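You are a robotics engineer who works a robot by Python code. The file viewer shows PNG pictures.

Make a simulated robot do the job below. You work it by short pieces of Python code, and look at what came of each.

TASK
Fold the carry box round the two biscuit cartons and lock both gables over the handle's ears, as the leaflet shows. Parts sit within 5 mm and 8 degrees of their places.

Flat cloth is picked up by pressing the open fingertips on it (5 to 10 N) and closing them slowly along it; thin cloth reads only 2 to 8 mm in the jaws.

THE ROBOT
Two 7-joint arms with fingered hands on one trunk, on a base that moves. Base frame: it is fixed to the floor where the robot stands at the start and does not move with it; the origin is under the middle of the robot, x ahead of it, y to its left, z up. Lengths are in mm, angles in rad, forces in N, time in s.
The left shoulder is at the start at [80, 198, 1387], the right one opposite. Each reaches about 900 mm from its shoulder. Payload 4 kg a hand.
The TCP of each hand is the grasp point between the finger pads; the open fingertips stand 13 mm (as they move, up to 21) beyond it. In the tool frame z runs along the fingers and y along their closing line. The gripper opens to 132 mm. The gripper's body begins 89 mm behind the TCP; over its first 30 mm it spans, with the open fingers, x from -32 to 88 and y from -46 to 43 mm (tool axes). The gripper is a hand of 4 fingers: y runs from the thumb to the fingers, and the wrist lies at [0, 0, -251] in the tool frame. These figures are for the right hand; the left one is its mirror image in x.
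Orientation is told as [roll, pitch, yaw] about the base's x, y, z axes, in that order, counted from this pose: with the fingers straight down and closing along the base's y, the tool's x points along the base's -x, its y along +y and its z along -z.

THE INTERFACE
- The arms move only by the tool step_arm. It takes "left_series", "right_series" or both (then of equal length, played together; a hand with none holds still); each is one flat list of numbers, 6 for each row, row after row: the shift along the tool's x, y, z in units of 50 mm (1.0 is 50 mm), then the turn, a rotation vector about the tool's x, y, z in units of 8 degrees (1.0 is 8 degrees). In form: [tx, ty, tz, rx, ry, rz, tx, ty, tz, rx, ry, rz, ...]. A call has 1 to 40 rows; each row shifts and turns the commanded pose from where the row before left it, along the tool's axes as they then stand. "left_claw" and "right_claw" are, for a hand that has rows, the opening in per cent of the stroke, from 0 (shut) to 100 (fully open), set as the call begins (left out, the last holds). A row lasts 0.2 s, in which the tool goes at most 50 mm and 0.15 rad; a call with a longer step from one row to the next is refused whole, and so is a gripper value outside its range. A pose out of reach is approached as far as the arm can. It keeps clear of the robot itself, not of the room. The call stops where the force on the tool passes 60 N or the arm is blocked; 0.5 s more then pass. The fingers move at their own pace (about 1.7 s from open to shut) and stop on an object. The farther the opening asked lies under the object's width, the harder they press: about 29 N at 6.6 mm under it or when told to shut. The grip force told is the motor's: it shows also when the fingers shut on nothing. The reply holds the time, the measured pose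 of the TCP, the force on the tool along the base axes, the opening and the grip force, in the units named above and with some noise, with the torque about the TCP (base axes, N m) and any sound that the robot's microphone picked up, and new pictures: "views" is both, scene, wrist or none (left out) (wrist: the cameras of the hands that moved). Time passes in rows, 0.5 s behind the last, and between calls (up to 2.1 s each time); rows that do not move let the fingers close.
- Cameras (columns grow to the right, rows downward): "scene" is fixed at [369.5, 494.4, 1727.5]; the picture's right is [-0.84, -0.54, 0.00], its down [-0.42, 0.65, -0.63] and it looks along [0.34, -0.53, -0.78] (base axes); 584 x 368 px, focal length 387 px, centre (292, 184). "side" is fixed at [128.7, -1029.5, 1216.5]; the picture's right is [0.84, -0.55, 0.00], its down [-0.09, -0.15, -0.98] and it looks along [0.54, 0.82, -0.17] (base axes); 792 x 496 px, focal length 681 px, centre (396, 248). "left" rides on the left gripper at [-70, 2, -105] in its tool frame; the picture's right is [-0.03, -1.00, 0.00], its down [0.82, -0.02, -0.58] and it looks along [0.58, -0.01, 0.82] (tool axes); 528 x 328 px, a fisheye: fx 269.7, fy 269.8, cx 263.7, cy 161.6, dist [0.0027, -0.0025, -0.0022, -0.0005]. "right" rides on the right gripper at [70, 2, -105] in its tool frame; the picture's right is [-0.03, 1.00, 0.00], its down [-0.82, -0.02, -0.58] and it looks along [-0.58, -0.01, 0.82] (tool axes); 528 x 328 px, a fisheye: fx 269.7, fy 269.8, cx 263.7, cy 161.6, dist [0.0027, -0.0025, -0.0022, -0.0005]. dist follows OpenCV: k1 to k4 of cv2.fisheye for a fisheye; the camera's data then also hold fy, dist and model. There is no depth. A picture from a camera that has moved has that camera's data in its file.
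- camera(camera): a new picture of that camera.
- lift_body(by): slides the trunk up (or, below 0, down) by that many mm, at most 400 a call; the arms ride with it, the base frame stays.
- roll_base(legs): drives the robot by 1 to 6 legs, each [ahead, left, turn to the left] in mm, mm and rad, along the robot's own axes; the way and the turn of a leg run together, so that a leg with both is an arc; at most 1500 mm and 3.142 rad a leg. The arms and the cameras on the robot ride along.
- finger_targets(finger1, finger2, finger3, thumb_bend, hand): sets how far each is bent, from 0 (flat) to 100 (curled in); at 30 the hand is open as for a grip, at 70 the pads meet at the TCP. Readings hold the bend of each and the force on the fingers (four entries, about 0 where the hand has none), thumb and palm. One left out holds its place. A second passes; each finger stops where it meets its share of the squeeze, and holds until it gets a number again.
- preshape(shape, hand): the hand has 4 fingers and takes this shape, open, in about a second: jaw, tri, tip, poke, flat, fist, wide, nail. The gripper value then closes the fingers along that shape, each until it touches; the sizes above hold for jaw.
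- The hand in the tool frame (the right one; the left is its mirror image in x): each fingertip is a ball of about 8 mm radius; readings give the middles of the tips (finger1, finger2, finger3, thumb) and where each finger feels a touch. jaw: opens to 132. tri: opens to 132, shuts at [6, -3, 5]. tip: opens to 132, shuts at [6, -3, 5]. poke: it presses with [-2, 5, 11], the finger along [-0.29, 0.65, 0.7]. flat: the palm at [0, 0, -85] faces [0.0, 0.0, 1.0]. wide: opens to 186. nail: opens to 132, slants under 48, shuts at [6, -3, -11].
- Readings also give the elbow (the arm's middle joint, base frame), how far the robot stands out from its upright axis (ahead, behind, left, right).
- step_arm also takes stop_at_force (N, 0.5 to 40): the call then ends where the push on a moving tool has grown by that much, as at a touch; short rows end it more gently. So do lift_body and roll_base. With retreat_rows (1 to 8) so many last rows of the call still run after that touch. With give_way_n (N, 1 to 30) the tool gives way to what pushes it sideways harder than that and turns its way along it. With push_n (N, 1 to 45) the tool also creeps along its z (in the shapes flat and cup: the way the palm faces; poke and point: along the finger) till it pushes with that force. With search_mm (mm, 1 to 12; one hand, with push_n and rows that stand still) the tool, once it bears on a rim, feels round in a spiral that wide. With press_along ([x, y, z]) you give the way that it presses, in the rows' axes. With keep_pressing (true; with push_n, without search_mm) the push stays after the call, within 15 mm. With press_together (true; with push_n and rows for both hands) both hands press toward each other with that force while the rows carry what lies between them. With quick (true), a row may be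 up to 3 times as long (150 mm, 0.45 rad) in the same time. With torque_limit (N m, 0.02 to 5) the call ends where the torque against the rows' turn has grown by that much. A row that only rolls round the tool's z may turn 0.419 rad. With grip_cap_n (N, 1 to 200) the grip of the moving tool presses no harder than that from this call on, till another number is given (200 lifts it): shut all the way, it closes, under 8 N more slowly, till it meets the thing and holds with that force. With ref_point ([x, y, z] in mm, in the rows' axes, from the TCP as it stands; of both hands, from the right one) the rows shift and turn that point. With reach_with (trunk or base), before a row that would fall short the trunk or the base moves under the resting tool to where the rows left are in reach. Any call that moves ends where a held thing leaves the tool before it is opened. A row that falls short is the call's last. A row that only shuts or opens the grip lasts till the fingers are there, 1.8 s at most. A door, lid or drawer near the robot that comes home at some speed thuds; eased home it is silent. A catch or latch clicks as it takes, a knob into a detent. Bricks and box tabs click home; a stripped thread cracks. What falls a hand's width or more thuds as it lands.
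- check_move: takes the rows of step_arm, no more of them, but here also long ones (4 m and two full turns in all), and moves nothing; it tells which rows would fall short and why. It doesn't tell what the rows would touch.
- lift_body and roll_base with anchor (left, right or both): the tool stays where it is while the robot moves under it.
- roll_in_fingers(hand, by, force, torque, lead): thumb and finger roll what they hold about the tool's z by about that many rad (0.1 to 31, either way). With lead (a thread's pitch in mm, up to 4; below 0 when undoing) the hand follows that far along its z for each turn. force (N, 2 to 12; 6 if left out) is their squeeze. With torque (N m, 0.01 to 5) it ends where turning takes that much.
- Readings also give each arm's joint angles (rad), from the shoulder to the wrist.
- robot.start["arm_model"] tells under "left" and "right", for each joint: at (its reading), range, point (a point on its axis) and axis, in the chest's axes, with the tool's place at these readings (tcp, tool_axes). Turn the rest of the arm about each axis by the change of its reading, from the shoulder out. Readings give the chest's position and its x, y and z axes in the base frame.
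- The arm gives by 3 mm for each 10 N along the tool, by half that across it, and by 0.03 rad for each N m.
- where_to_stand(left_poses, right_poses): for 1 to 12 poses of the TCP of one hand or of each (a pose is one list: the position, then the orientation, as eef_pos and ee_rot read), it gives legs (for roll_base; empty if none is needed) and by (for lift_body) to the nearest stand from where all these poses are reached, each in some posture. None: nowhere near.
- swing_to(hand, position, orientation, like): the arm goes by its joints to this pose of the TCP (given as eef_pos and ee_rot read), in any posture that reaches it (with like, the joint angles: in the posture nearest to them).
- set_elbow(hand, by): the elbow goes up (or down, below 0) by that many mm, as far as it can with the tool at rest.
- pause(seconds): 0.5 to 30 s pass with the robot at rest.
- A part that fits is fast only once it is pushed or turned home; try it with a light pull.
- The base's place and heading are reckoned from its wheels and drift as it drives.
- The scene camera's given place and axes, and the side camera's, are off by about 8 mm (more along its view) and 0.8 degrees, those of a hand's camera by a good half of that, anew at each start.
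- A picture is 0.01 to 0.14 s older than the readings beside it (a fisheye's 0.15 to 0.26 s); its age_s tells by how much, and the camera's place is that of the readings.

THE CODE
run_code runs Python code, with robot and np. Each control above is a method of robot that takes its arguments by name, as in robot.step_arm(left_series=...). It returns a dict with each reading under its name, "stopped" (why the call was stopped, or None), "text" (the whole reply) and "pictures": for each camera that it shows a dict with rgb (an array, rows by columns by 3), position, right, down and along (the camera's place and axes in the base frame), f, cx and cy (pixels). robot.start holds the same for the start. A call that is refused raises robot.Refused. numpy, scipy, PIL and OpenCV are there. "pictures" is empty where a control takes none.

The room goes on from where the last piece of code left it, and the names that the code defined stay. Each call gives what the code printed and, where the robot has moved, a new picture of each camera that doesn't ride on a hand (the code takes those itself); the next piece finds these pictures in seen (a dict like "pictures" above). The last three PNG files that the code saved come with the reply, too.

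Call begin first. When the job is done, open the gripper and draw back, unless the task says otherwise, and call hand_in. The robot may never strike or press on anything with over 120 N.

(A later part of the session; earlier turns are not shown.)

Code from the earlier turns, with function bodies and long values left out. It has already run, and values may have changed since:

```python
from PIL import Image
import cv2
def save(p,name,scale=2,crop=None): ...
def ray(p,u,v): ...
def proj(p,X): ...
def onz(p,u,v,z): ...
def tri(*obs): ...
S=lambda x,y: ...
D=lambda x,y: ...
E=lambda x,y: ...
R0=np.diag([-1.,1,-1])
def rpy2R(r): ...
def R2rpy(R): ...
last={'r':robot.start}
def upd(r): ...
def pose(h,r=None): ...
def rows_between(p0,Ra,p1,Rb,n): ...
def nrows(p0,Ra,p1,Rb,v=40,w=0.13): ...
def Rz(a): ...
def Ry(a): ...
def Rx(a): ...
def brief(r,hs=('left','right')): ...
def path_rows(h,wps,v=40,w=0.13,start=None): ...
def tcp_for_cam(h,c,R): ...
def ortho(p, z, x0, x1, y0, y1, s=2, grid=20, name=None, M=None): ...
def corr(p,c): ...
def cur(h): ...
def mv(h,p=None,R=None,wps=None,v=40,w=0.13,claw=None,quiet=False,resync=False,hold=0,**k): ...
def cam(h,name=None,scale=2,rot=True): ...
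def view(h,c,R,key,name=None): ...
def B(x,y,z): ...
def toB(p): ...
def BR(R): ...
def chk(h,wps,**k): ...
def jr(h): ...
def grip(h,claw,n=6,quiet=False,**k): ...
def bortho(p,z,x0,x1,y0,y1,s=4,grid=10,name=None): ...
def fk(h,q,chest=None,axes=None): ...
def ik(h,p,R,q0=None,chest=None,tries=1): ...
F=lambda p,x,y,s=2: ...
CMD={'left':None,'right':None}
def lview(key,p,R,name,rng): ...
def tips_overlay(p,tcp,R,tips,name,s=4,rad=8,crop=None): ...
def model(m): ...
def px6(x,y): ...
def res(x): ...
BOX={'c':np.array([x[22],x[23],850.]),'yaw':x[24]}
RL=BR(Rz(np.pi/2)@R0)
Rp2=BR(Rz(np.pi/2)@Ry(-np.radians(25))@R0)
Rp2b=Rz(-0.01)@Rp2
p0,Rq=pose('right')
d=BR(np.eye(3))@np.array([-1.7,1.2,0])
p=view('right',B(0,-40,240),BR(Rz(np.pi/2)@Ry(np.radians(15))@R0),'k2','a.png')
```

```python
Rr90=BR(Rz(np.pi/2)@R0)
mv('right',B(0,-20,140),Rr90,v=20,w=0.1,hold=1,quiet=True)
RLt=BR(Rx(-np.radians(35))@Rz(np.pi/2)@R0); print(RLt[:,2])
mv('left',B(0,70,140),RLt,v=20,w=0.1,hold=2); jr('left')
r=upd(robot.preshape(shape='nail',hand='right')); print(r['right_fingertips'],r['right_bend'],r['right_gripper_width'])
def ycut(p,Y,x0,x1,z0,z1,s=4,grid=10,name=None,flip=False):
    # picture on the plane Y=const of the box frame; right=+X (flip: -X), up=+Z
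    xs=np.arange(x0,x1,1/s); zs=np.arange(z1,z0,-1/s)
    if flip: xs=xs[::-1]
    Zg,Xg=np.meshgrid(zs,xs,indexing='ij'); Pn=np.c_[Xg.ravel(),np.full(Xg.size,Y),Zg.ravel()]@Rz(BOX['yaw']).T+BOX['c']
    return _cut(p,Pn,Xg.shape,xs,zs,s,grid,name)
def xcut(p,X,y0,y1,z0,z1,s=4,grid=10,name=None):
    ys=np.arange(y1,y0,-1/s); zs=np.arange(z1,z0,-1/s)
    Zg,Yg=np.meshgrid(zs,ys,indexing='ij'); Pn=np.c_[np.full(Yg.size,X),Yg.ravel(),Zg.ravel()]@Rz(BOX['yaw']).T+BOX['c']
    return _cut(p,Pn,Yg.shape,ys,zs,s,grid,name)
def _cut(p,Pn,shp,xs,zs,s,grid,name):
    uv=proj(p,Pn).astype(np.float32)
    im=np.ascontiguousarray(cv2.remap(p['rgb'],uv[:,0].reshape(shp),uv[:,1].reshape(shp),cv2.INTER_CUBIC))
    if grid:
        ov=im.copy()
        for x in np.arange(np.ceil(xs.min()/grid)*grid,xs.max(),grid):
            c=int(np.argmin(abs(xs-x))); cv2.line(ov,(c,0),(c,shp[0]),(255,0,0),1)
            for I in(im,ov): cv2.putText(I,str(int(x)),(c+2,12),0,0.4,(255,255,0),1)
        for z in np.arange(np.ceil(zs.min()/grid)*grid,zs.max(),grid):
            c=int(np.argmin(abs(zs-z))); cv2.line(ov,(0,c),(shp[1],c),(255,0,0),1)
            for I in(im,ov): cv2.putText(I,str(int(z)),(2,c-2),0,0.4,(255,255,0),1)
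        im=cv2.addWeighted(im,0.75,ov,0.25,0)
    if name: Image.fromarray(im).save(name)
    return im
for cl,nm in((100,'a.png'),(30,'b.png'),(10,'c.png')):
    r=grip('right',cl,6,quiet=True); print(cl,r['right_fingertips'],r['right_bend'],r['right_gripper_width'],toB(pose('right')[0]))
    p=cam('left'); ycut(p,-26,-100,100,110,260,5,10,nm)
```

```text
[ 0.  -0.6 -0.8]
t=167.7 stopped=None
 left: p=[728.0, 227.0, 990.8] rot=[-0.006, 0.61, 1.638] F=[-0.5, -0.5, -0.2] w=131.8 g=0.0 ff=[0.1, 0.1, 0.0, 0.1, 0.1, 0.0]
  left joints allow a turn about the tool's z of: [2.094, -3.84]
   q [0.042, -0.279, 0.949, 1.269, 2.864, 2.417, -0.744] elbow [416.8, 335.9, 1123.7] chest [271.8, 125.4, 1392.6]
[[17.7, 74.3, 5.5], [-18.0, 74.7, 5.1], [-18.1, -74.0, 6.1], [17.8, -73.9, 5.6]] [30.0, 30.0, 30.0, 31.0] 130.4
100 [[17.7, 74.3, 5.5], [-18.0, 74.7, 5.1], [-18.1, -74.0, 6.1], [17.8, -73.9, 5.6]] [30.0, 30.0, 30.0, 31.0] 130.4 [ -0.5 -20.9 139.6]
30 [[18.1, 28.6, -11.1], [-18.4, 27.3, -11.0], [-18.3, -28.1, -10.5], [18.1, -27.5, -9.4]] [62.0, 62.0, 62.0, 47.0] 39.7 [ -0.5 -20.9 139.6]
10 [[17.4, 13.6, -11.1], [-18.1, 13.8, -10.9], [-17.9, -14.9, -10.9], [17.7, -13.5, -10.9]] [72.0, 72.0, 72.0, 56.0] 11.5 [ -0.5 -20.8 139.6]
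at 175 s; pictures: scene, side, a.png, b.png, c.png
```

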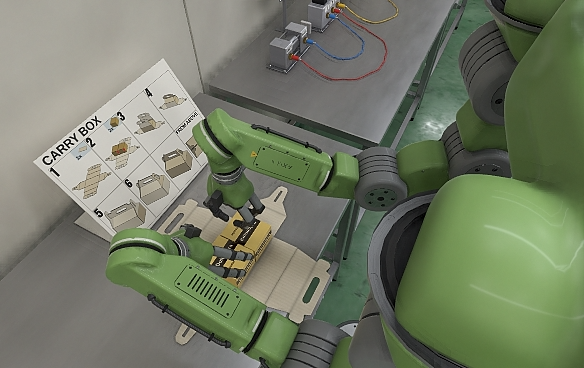

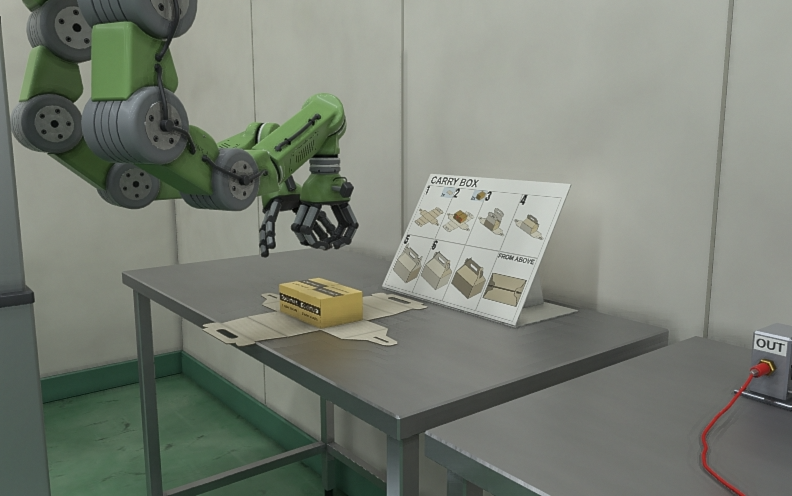

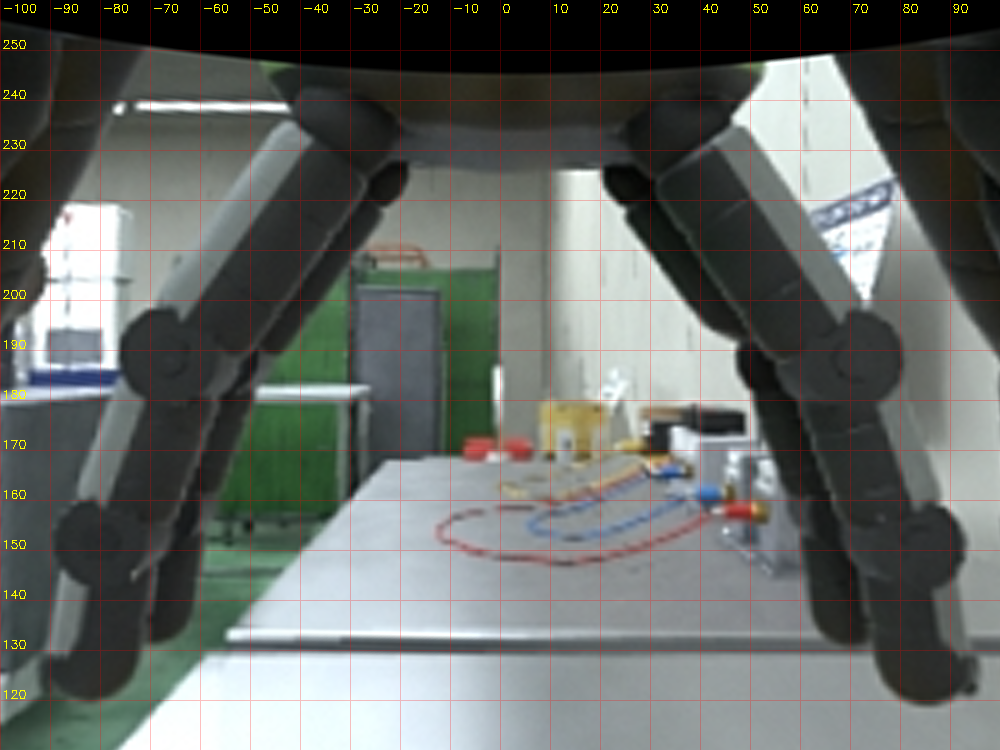

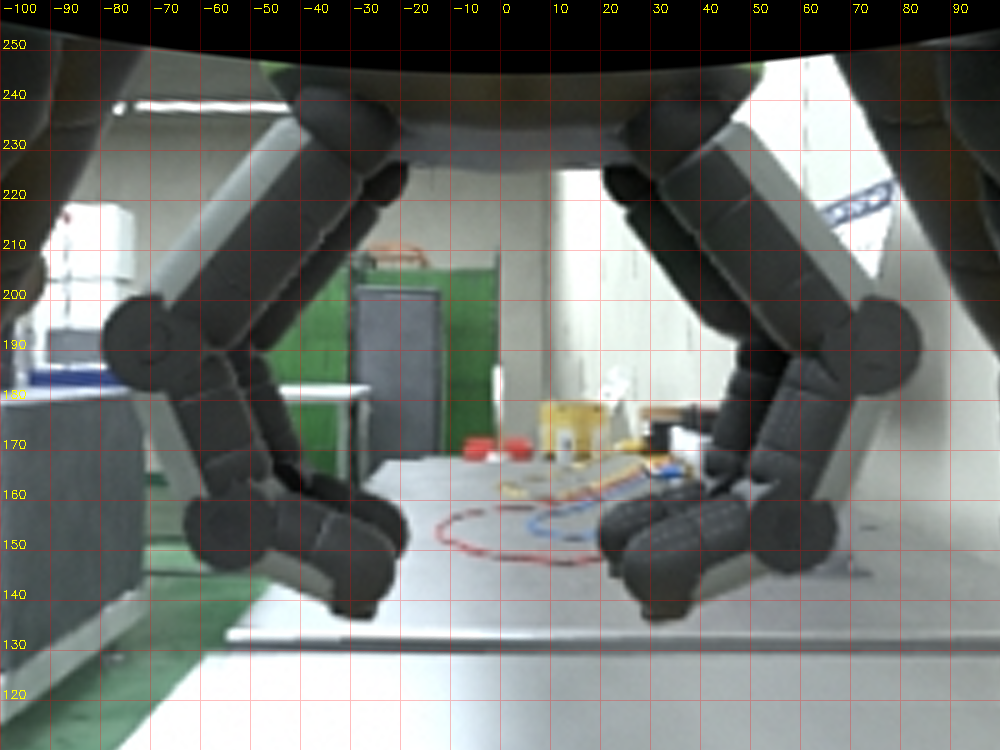

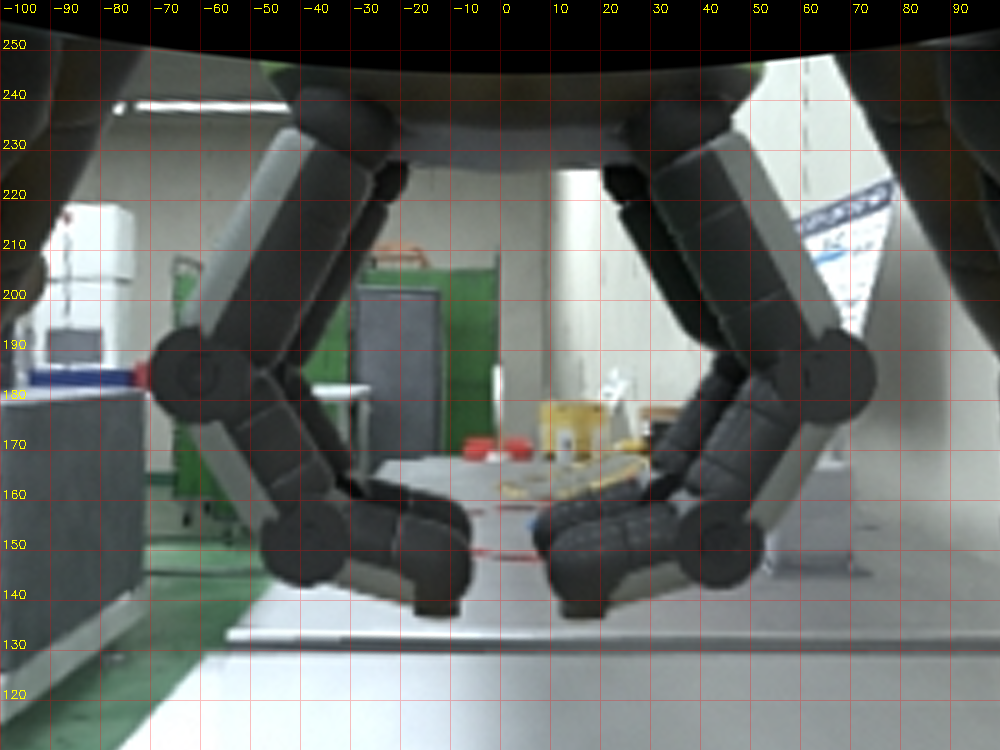

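```python
def RY(t,yaw=90): return BR(Ry(-np.radians(t))@Rz(np.radians(yaw))@R0)   # tool z leans to +X by t degrees
def tcp_for(pt_box,R,loc): return B(*pt_box)-R@np.array(loc,float)
hook=(0,28,-11)
wps=[(tcp_for((-245,0,80),RY(35),hook),RY(35)),(tcp_for((-245,0,-12),RY(35),hook),RY(35)),(tcp_for((-212,0,-12),RY(35),hook),RY(35)),(tcp_for((-170,0,110),RY(20),hook),RY(20)),(tcp_for((-60,0,160),RY(0),hook),RY(0))]
chk('right',wps)
for p_,R_ in wps:
    q,e=ik('right',p_,R_); print(np.round(q,2).tolist(),round(e,1))
chk('left',[(B(-100,230,90),RLt)])
```

```text
every row is in reach
right fingertips at the last pose, as now bent (base frame): [[693.0, 134.0, 1009.0], [691.0, 170.0, 1009.0], [719.0, 172.0, 1009.0], [721.0, 136.0, 1009.0]]
[-1.43, -0.75, 0.57, 2.01, 1.81, 2.11, 0.58] 0.0
[-1.43, -0.71, 0.5, 1.76, 1.99, 1.77, 0.91] 0.0
[-1.27, -0.69, 0.51, 1.74, 2.05, 1.66, 0.82] 0.0
[-0.88, -0.58, 0.71, 1.91, 2.06, 2.26, -0.03] 0.0
[-0.5, -0.21, 1.07, 1.17, 1.94, 2.76, -0.7] 0.0
every row is in reach
left fingertips at the last pose, as now bent (base frame): [[543.0, 387.0, 925.0], [545.0, 357.0, 946.0], [693.0, 368.0, 947.0], [691.0, 397.0, 926.0]]
at 175 s; pictures: scene, side
```

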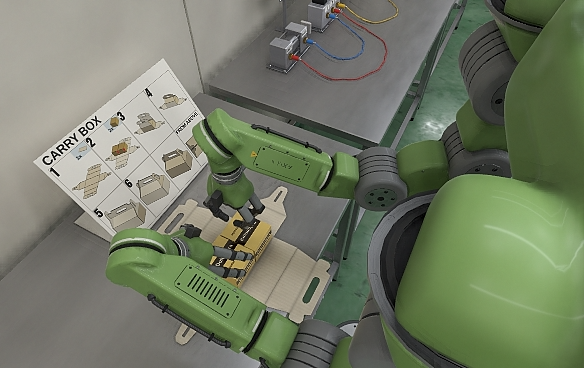

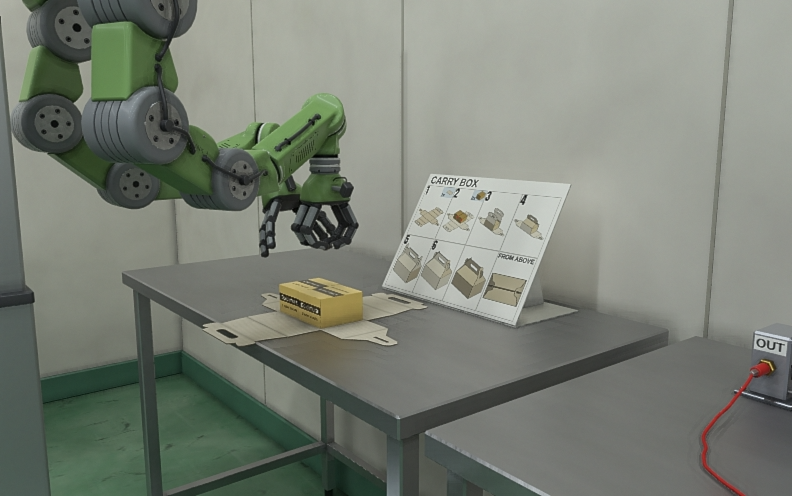

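```python
mv('left',B(-100,260,110),RLt,v=20,w=0.1,hold=1,quiet=True)
grip('right',30,4,quiet=True)
mv('right',tcp_for((-250,0,80),RY(35),hook),RY(35),v=15,w=0.08,hold=2); jr('right')
mv('right',tcp_for((-250,0,-12),RY(35),hook),RY(35),v=5,hold=1,stop_at_force=3); jr('right')
p=cam('left','a.png'); ycut(p,0,-320,80,-50,220,3,20,'b.png'); cam('right','c.png');
```

```text
t=184.8 stopped=None
 right: p=[518.1, 138.4, 936.5] rot=[-0.606, -0.004, 1.64] F=[0.4, 0.1, 0.1] w=39.3 g=0.0 ff=[0.0, 0.0, 0.1, 0.0, 0.0, 0.0]
  right joints allow a turn about the tool's z of: [2.443, -3.84]
   q [-1.438, -0.731, 0.539, 2.026, 1.808, 2.114, 0.592] elbow [356.9, -174.7, 1097.9] chest [269.2, 124.9, 1394.6]
t=189.1 stopped=None
 right: p=[515.7, 138.7, 844.7] rot=[-0.606, -0.004, 1.64] F=[0.0, 0.4, 0.8] w=39.3 g=0.0 ff=[0.1, 0.1, 0.0, 0.1, 0.0, 0.0]
  right joints allow a turn about the tool's z of: [2.094, -4.014]
   q [-1.445, -0.618, 0.333, 1.855, 1.972, 1.806, 0.906] elbow [357.0, -173.6, 1087.3] chest [269.2, 124.9, 1394.6]
at 189 s; pictures: scene, side, a.png, b.png, c.png
```

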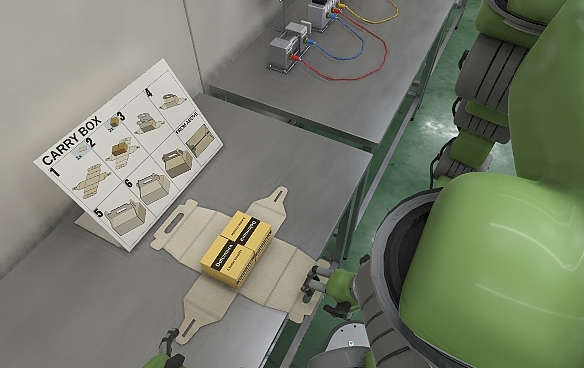

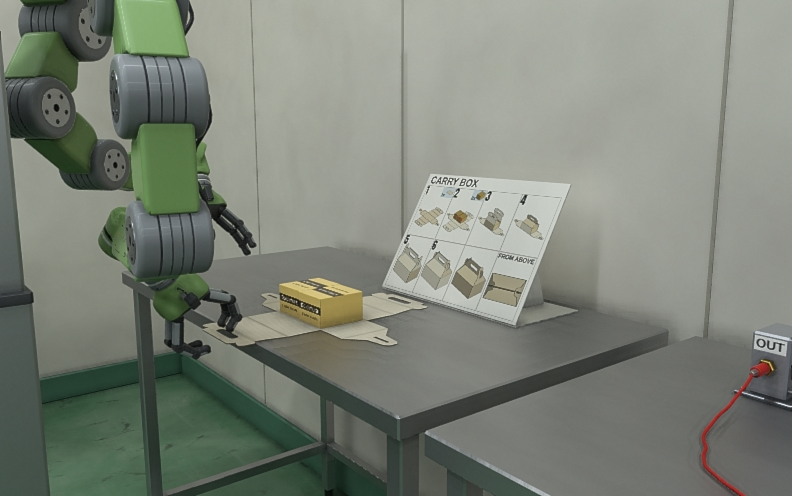

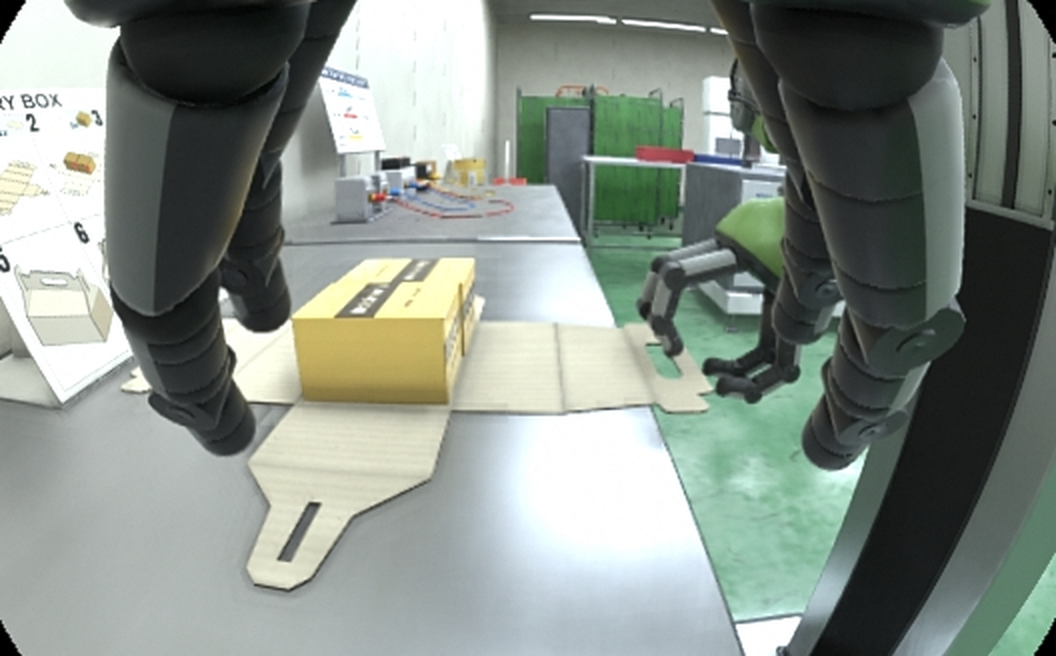

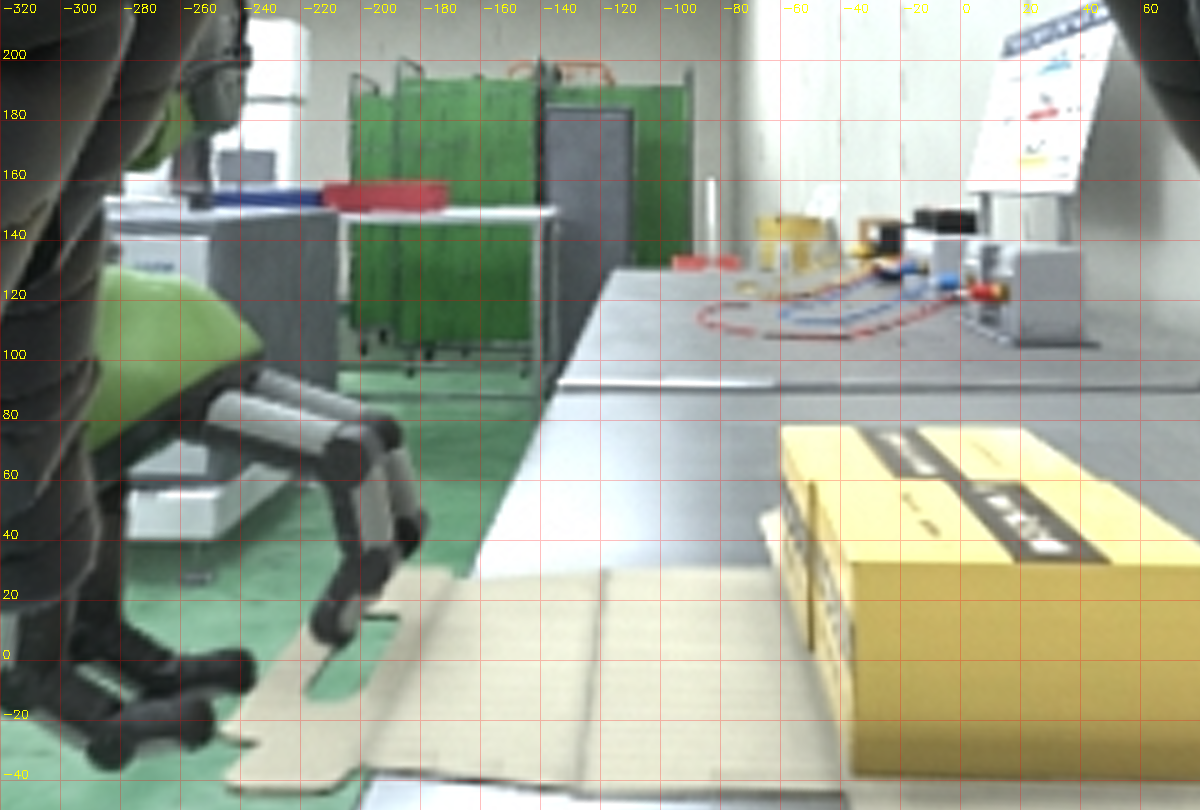

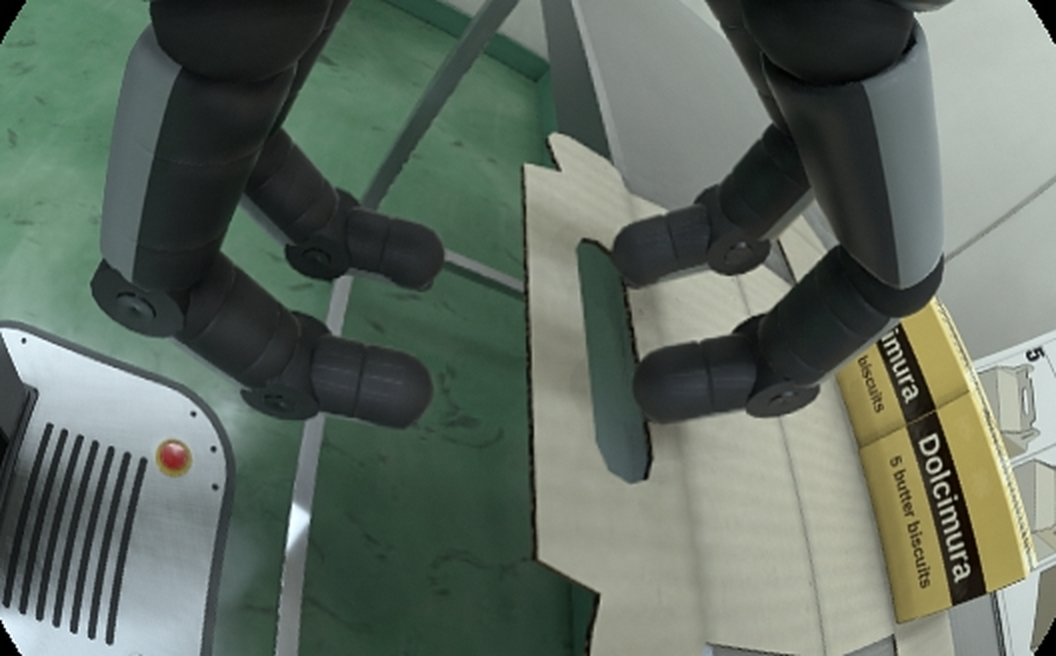

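```python
def near_wp(th,r=156,off=9.5,tilt=None,Y=0):
    t=np.radians(th); X=-52-r*np.cos(t)-off*np.sin(t); Z=1+r*np.sin(t)-off*np.cos(t)
    R=RY(35-35*min(th,90)/90 if tilt is None else tilt); return tcp_for((X,Y,Z),R,hook),R
mv('right',tcp_for((-208,0,-12),RY(35),hook),RY(35),v=5,stop_at_force=3,quiet=True)
mv('right',wps=[near_wp(a) for a in range(0,36,5)],v=7,hold=5)
print(last['r']['right_torque'])
p=cam('left','a.png'); ycut(p,84,-260,80,-30,200,3,20,'b.png'); cam('right','c.png');
```

```text
t=195.4 stopped=None
 right: p=[583.6, 142.5, 931.3] rot=[-0.372, -0.002, 1.646] F=[-0.9, 0.8, -1.5] w=39.7 g=0.0 ff=[0.3, 0.3, 0.1, 0.0, 0.1, 0.0]
  right joints allow a turn about the tool's z of: [2.967, -3.316] | right_touch: [[18.2, 32.0, -19.7], -, -, -]
[0.01, -0.03, 0.0]
at 195 s; pictures: scene, side, a.png, b.png, c.png
```

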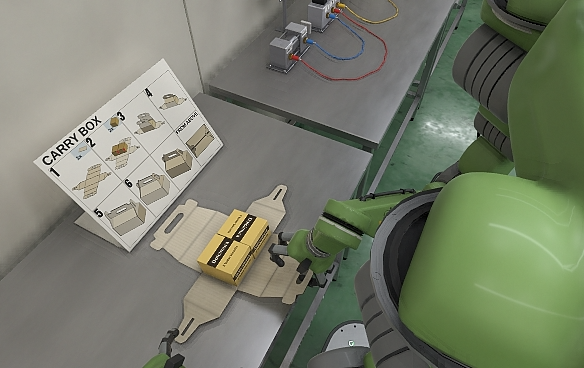

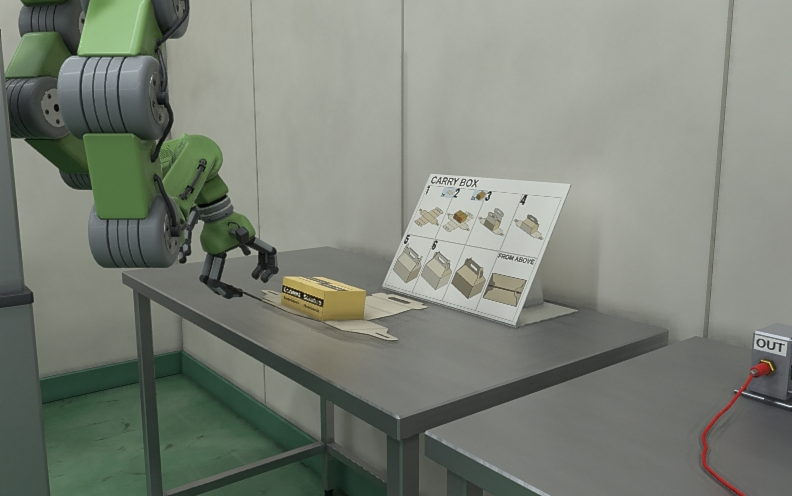

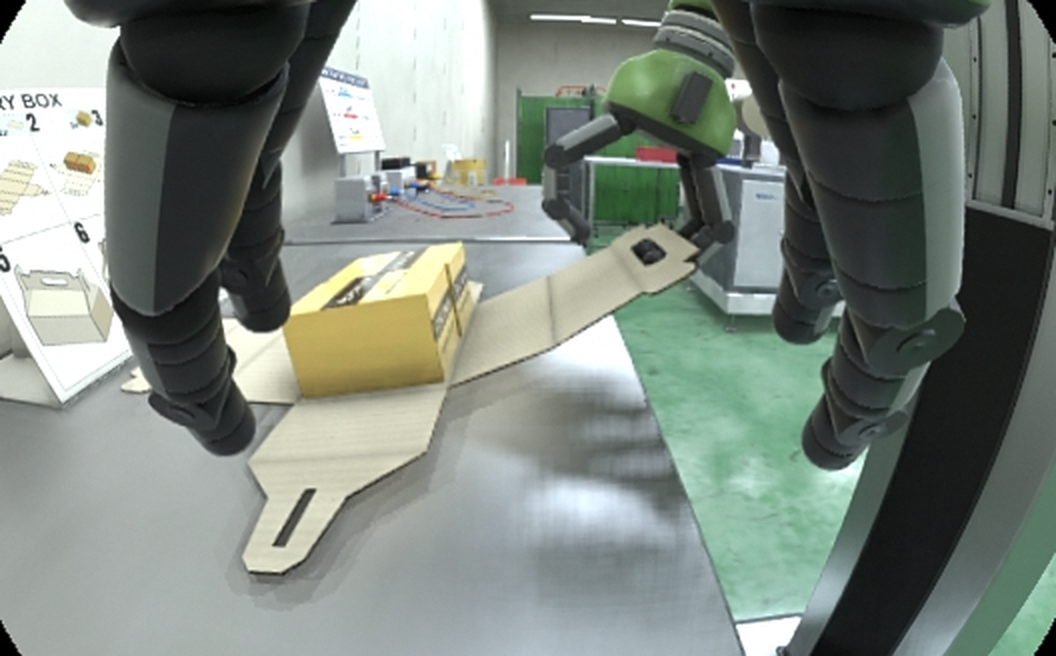

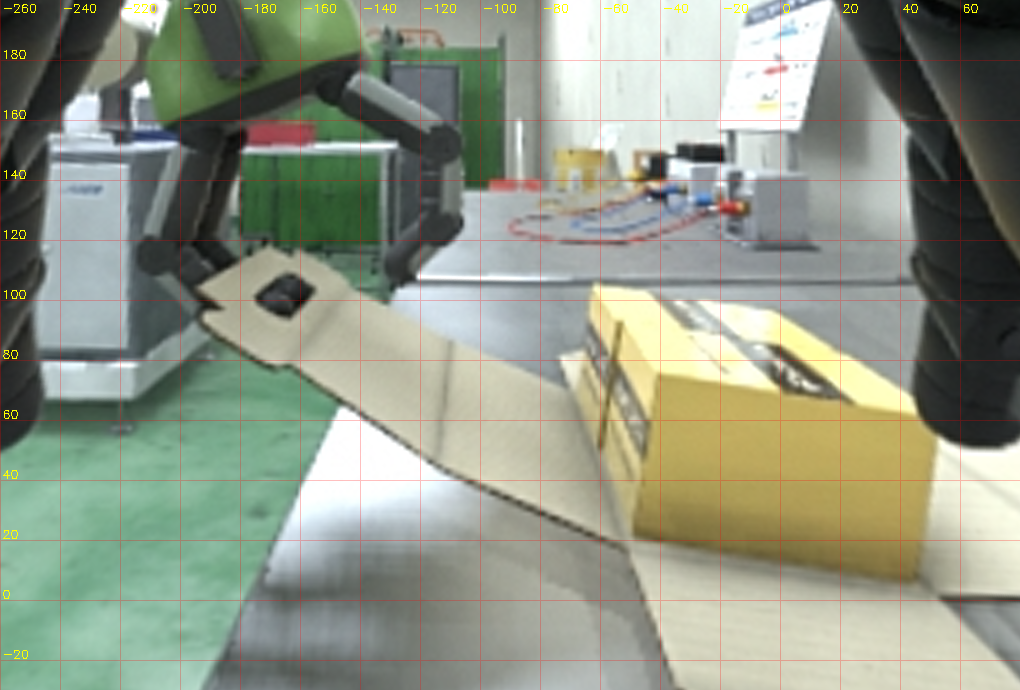

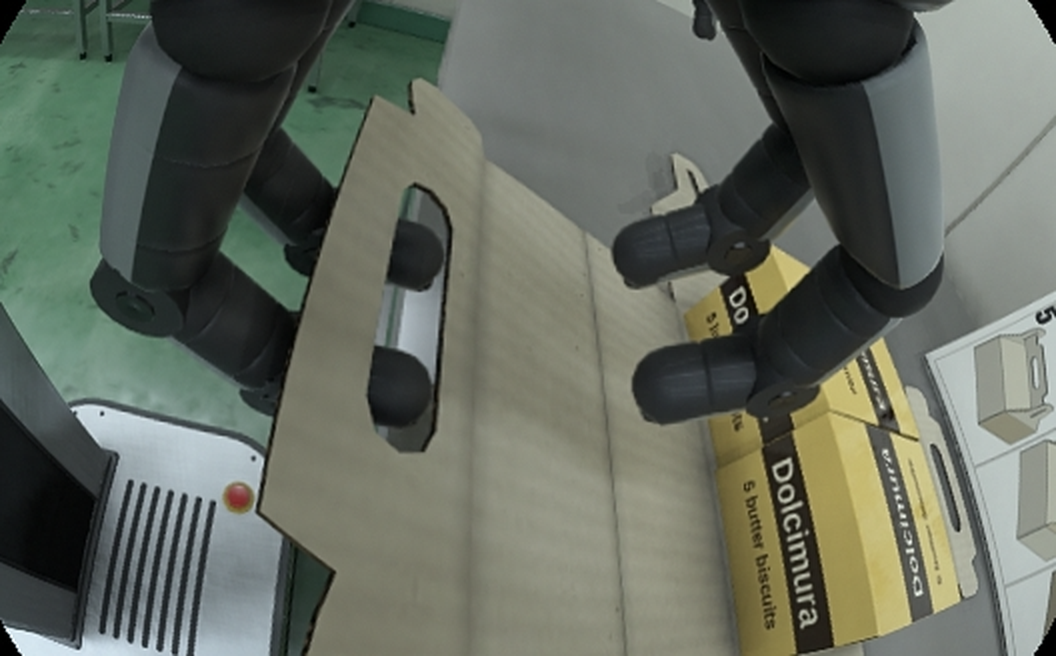

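```python
mv('right',wps=[near_wp(a) for a in (30,25,20,15)],v=7,hold=3)
p=cam('left'); ycut(p,84,-260,80,-30,200,3,20,'a.png');
mv('right',wps=[near_wp(a) for a in (10,5,0)],v=7,hold=3)
p=cam('left','c.png'); ycut(p,84,-260,80,-30,200,3,20,'b.png');
```

```text
t=197.9 stopped=None
 right: p=[562.1, 141.6, 885.1] rot=[-0.508, -0.001, 1.643] F=[0.2, -0.3, -0.2] w=40.0 g=0.2 ff=[0.4, 0.2, 0.0, 0.0, 0.0, 0.0]
  right joints allow a turn about the tool's z of: [2.443, -3.665]
t=199.8 stopped=None
 right: p=[559.0, 141.8, 847.2] rot=[-0.605, -0.006, 1.641] F=[0.2, -0.1, -1.1] w=39.9 g=0.1 ff=[0.0, 0.1, 0.0, 0.0, 0.0, 0.0]
  right joints allow a turn about the tool's z of: [2.269, -3.84]
at 200 s; pictures: scene, side, a.png, c.png, b.png
```

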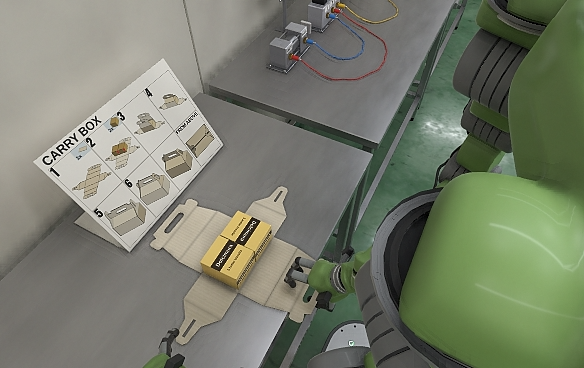

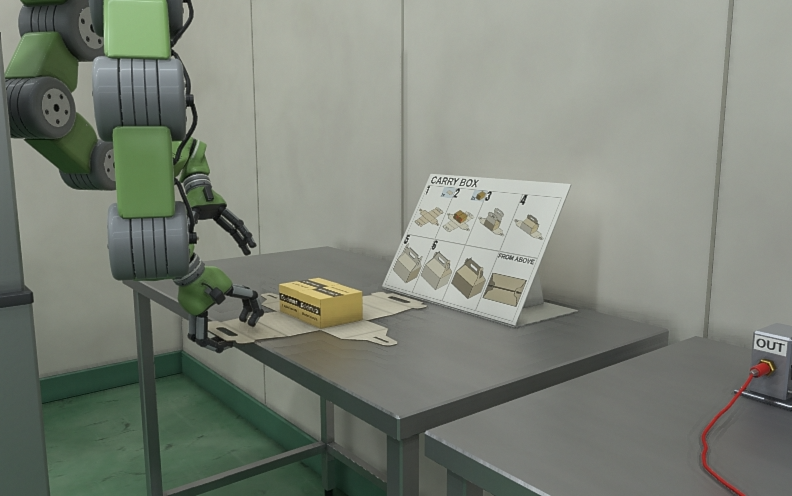

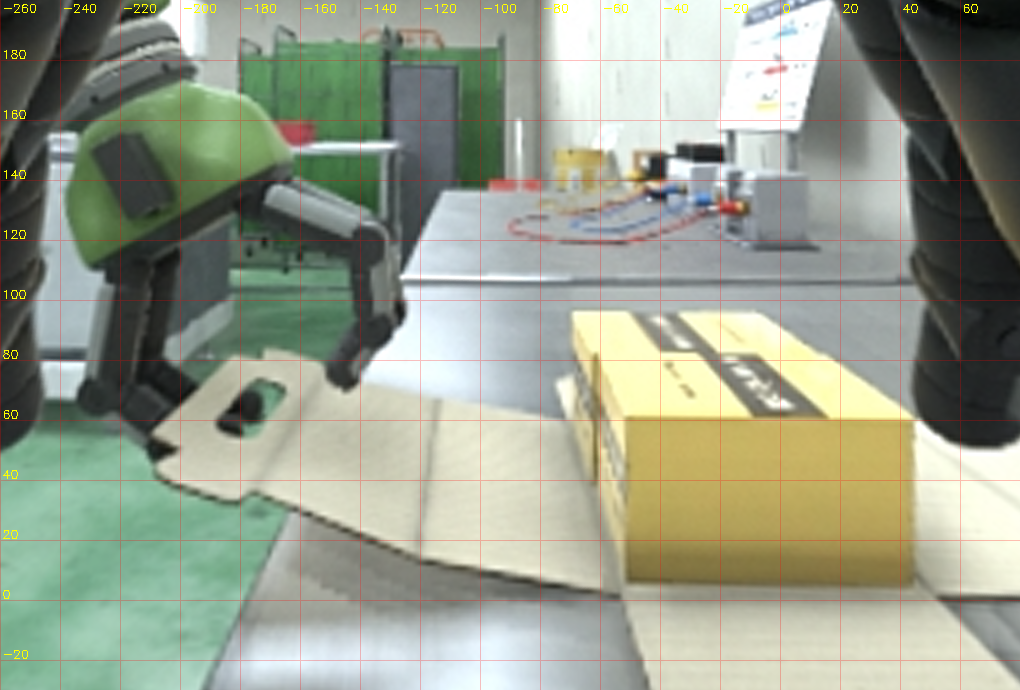

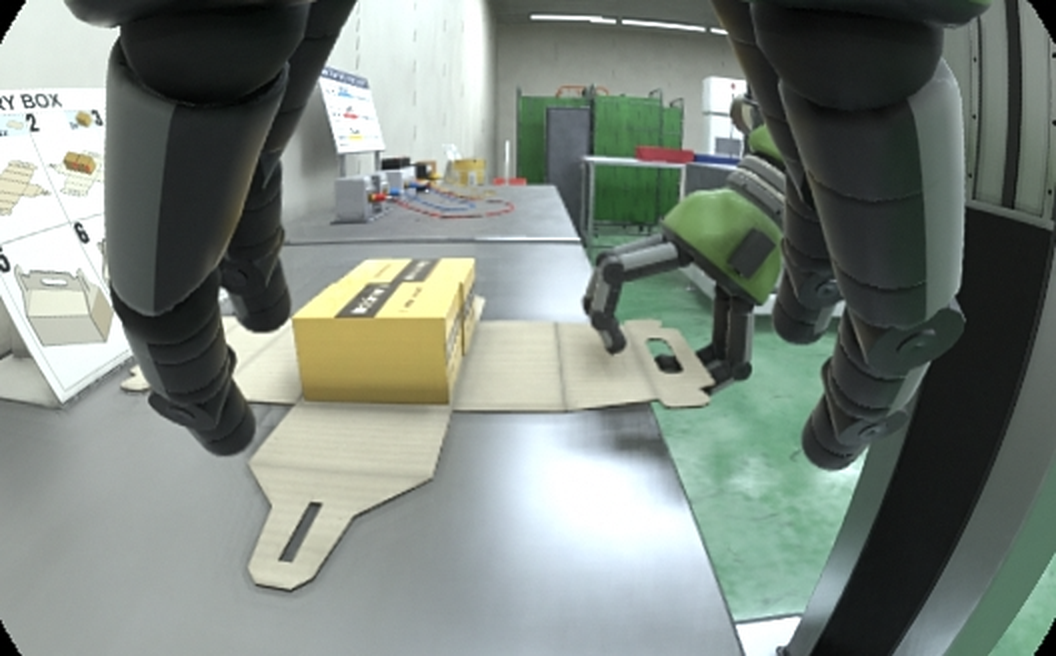

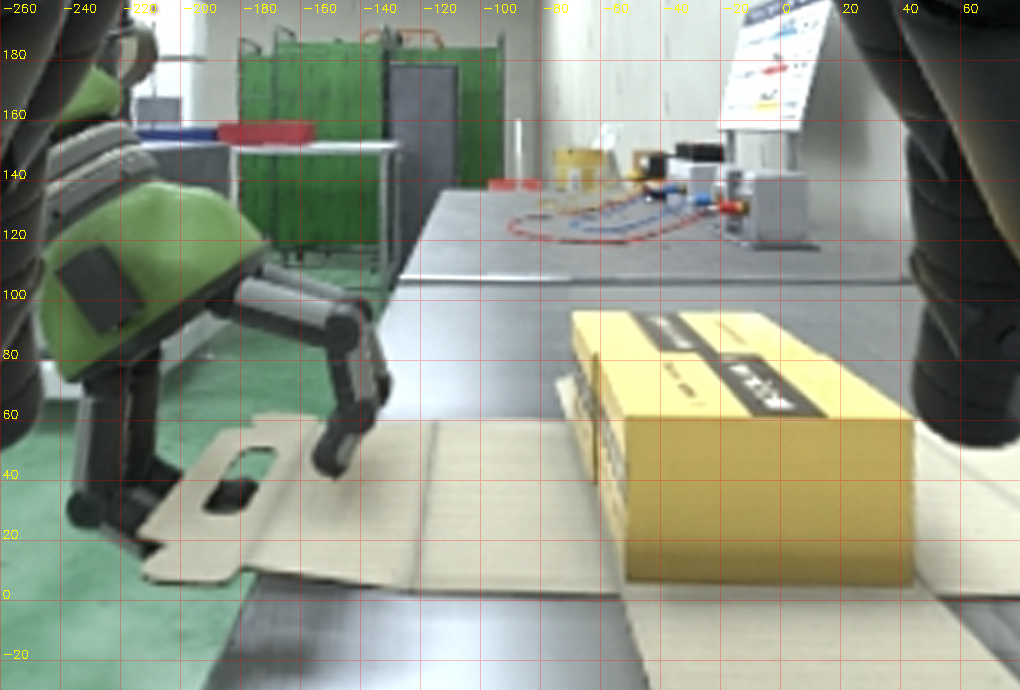

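```python
lowtip=(-18,0,5)
mv('left',tcp_for((0,125,60),RLt,lowtip),RLt,v=12,hold=2,claw=50); jr('left'); print(last['r']['left_fingertips'])
mv('left',tcp_for((0,125,5),RLt,lowtip),RLt,v=3,stop_at_force=4); jr('left')
pp,RR=pose('left'); print([toB(pp+RR@np.array(t)) for t in last['r']['left_fingertips']])
r=upd(robot.step_arm(left_series=[0.]*6*5,push_n=8,press_along=(RR.T@np.array([0,0,-1.])).tolist(),keep_pressing=True)); CMD['left']=None; brief(r)
p=cam('left','a.png')
```

```text
t=204.5 stopped=None
 left: p=[725.7, 271.9, 924.7] rot=[-0.006, 0.61, 1.638] F=[-0.8, 0.0, 0.5] w=65.3 g=0.0 ff=[0.1, 0.0, 0.0, 0.1, 0.1, 0.0]
  left joints allow a turn about the tool's z of: [2.094, -3.84]
   q [0.154, -0.127, 0.597, 1.375, 2.869, 2.396, -0.876] elbow [421.2, 344.9, 1080.8] chest [270.0, 124.5, 1383.7]
[[-18.3, 40.8, 5.7], [18.0, 40.3, 6.2], [18.3, -40.0, 6.0], [-17.5, -40.5, 4.9]]
t=206.8 stopped=None
 left: p=[726.4, 271.2, 898.8] rot=[-0.006, 0.61, 1.638] F=[0.1, -0.2, 0.3] w=65.3 g=0.1 ff=[0.0, 0.1, 0.0, 0.0, 0.1, 0.0]
  left hand out of reach, approached as far as the arm can: row 10 (row 10: joint 5 at its end (1 is at the shoulder); short by 3.0 mm and 0.0 rad) | left joints allow a turn about the tool's z of: [2.094, -3.84]
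   q [0.155, -0.007, 0.328, 1.511, 2.88, 2.381, -0.874] elbow [416.9, 346.9, 1060.8] chest [268.9, 124.5, 1377.2]
[array([-43.2, 126.4,  33.4]), array([-43. ,  96.4,  53.8]), array([37.3, 95.8, 54.6]), array([ 38.1, 125.8,  35. ])]
t=207.2 stopped=None
 left: p=[726.4, 271.1, 898.9] rot=[-0.006, 0.61, 1.638] F=[-1.0, -0.6, -0.2] w=65.3 g=0.1 ff=[0.1, 0.0, 0.0, 0.1, 0.1, 0.1]
 right: p=[559.4, 141.5, 847.1] rot=[-0.605, -0.006, 1.641] F=[-0.2, 0.0, -0.3] w=39.9 g=0.1 ff=[0.0, 0.0, 0.0, 0.1, 0.1, 0.0]
  left hand out of reach, approached as far as the arm can: row 1 (row 1: joint 5 at its end (1 is at the shoulder); short by 0.0 mm and 0.0 rad) | left joints allow a turn about the tool's z of: [2.094, -3.84]
at 207 s; pictures: scene, side, a.png
```

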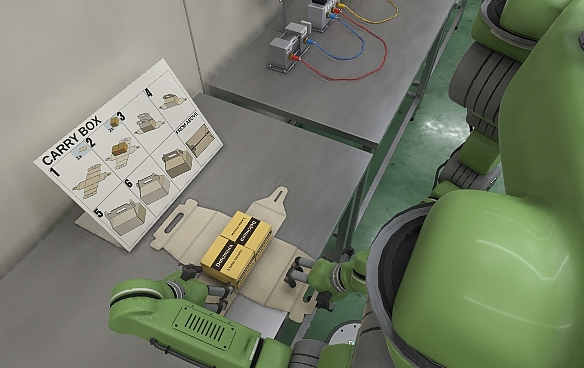

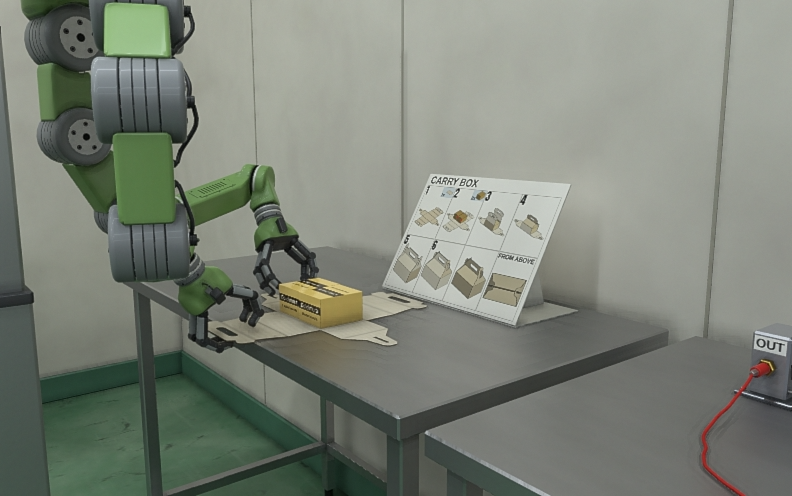

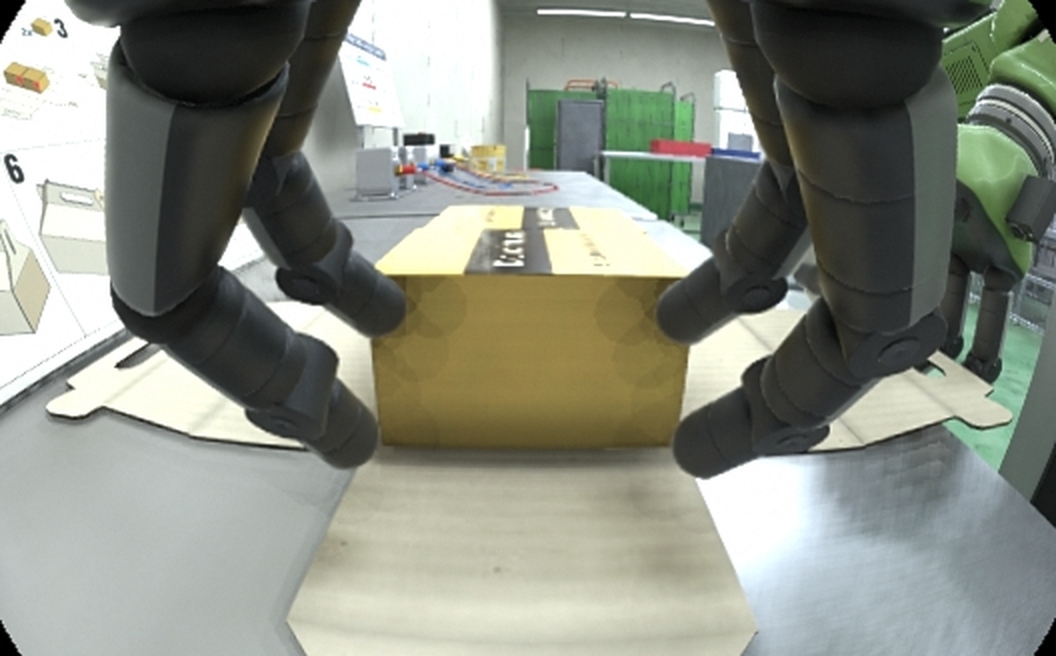

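```python
def RX(t,yaw=90): return BR(Rx(-np.radians(t))@Rz(np.radians(yaw))@R0)  # tool z leans to -Y by t degrees
def tips(h):
    pp,RR=pose(h); T=np.array([toB(pp+RR@np.array(t)) for t in last['r'][h+'_fingertips']]); print('  tips',T.round(1).tolist()); return T
def press(h,n=8,rows=5):
    pp,RR=pose(h); r=upd(robot.step_arm(**{h+'_series':[0.]*6*rows},push_n=n,press_along=(RR.T@np.array([0,0,-1.])).tolist(),keep_pressing=True)); CMD[h]=None; brief(r,(h,)); return r
mv('left',tcp_for((0,132,30),RX(22),lowtip),RX(22),v=5,w=0.05,hold=1); jr('left')
r=mv('left',tcp_for((0,132,5),RX(22),lowtip),RX(22),v=3,stop_at_force=4); jr('left'); tips('left')
if 'out of reach' not in r['text']: press('left'); tips('left')
p=cam('left','a.png')
```

```text
t=208.5 stopped=None
 left: p=[727.8, 273.6, 892.5] rot=[-0.005, 0.384, 1.648] F=[0.0, -0.3, -0.5] w=65.3 g=0.0 ff=[0.0, 0.0, 0.0, 0.0, 0.0, 0.1]
  left joints allow a turn about the tool's z of: [2.269, -3.84]
   q [0.035, -0.026, 0.375, 1.541, 2.642, 2.388, -0.806] elbow [419.4, 335.7, 1064.2] chest [268.8, 124.2, 1377.2]
t=210.7 stopped=stopped in row 8 (left hand): the force on the tool changed by as much as was asked; the commanded pose now lies on the row's line, as far along as the tool got
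 left: p=[729.6, 273.8, 874.6] rot=[-0.003, 0.384, 1.648] F=[-0.2, 1.3, 1.1] w=65.7 g=0.1 ff=[1.4, 0.0, 0.0, 0.0, 0.0, 0.0]
  left joints allow a turn about the tool's z of: [2.269, -3.665] | stopped in row 8 (left hand): the force on the tool changed by as much as was asked; the commanded pose now lies on the row's line, as far along as the tool got | left_touch: [[-22.7, 42.6, 13.3], -, -, -]
   q [0.035, -0.016, 0.337, 1.518, 2.691, 2.311, -0.771] elbow [418.5, 336.7, 1059.7] chest [268.9, 124.4, 1377.2]
  tips [[-40.8, 131.8, 13.0], [-39.4, 97.7, 25.5], [40.9, 97.7, 26.0], [41.3, 131.3, 13.6]]
t=211.8 stopped=None
 left: p=[729.5, 273.6, 872.2] rot=[0.003, 0.382, 1.651] F=[-1.0, 0.0, 9.0] w=65.7 g=0.1 ff=[8.1, 0.0, 0.0, 0.1, 0.2, 0.0]
  left joints allow a turn about the tool's z of: [2.269, -3.665] | left_touch: [[-22.9, 43.3, 14.0], -, -, -]
  tips [[-41.0, 131.6, 10.9], [-39.5, 97.5, 23.3], [40.8, 97.6, 23.3], [41.1, 131.2, 11.0]]
at 212 s; pictures: scene, side, a.png
```

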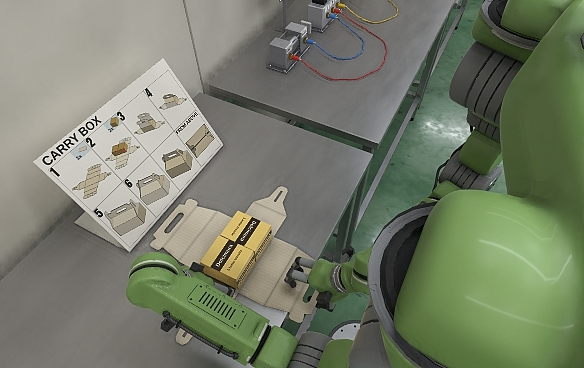

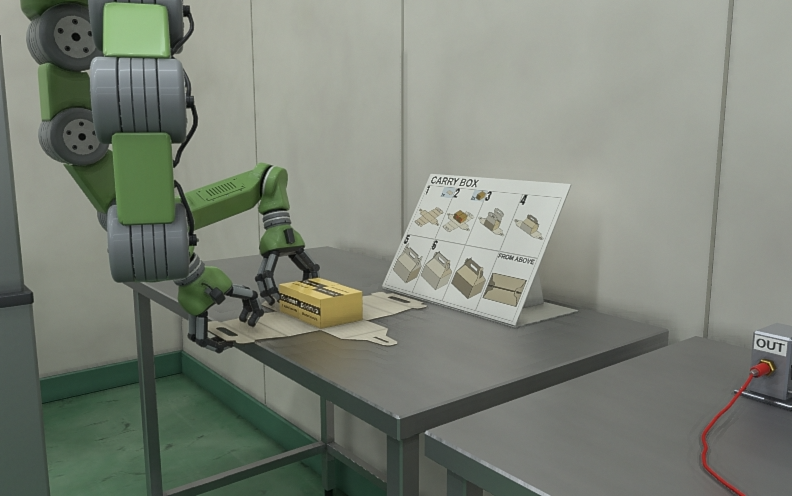

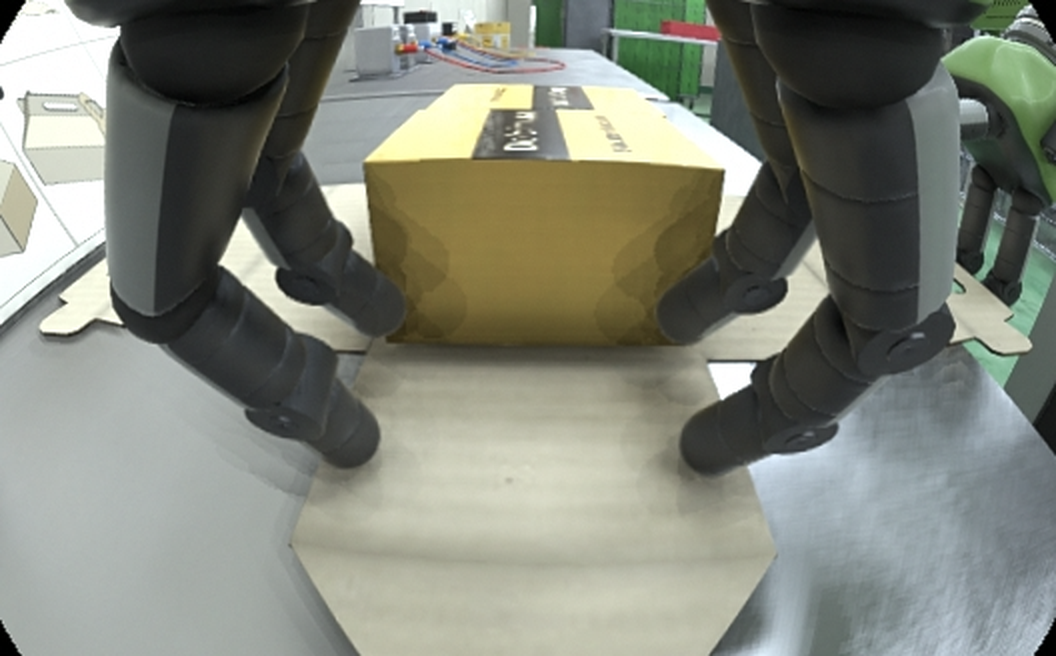

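```python
mv('right',wps=[near_wp(a,r=156+min(a,40)/40*3) for a in range(5,71,5)],v=7,hold=3)
brief(last['r'],('left',))
p=cam('left','a.png'); p=cam('right','c.png'); ycut(p,-84,-200,80,-30,200,3,20,'b.png');
```

```text
t=219.0 stopped=None
 right: p=[651.9, 148.6, 988.2] rot=[-0.133, -0.009, 1.641] F=[-0.6, -0.1, -0.8] w=39.2 g=0.1 ff=[0.1, 0.5, 0.0, 0.0, 0.0, 0.0]
  right joints allow a turn about the tool's z of: [3.665, -2.793] | left_touch: [[-23.1, 42.1, 13.8], -, -, -] | right_touch: [-, [-19.6, 20.3, -14.7], -, -]
t=219.0 stopped=None
 left: p=[729.1, 274.0, 872.7] rot=[0.006, 0.382, 1.651] F=[-1.5, -0.9, 5.8] w=65.4 g=0.1 ff=[6.7, 0.0, 0.1, 0.0, 0.0, 0.0]
  right joints allow a turn about the tool's z of: [3.665, -2.793] | left_touch: [[-23.1, 42.1, 13.8], -, -, -] | right_touch: [-, [-19.6, 20.3, -14.7], -, -]
at 219 s; pictures: scene, side, a.png, c.png, b.png
```

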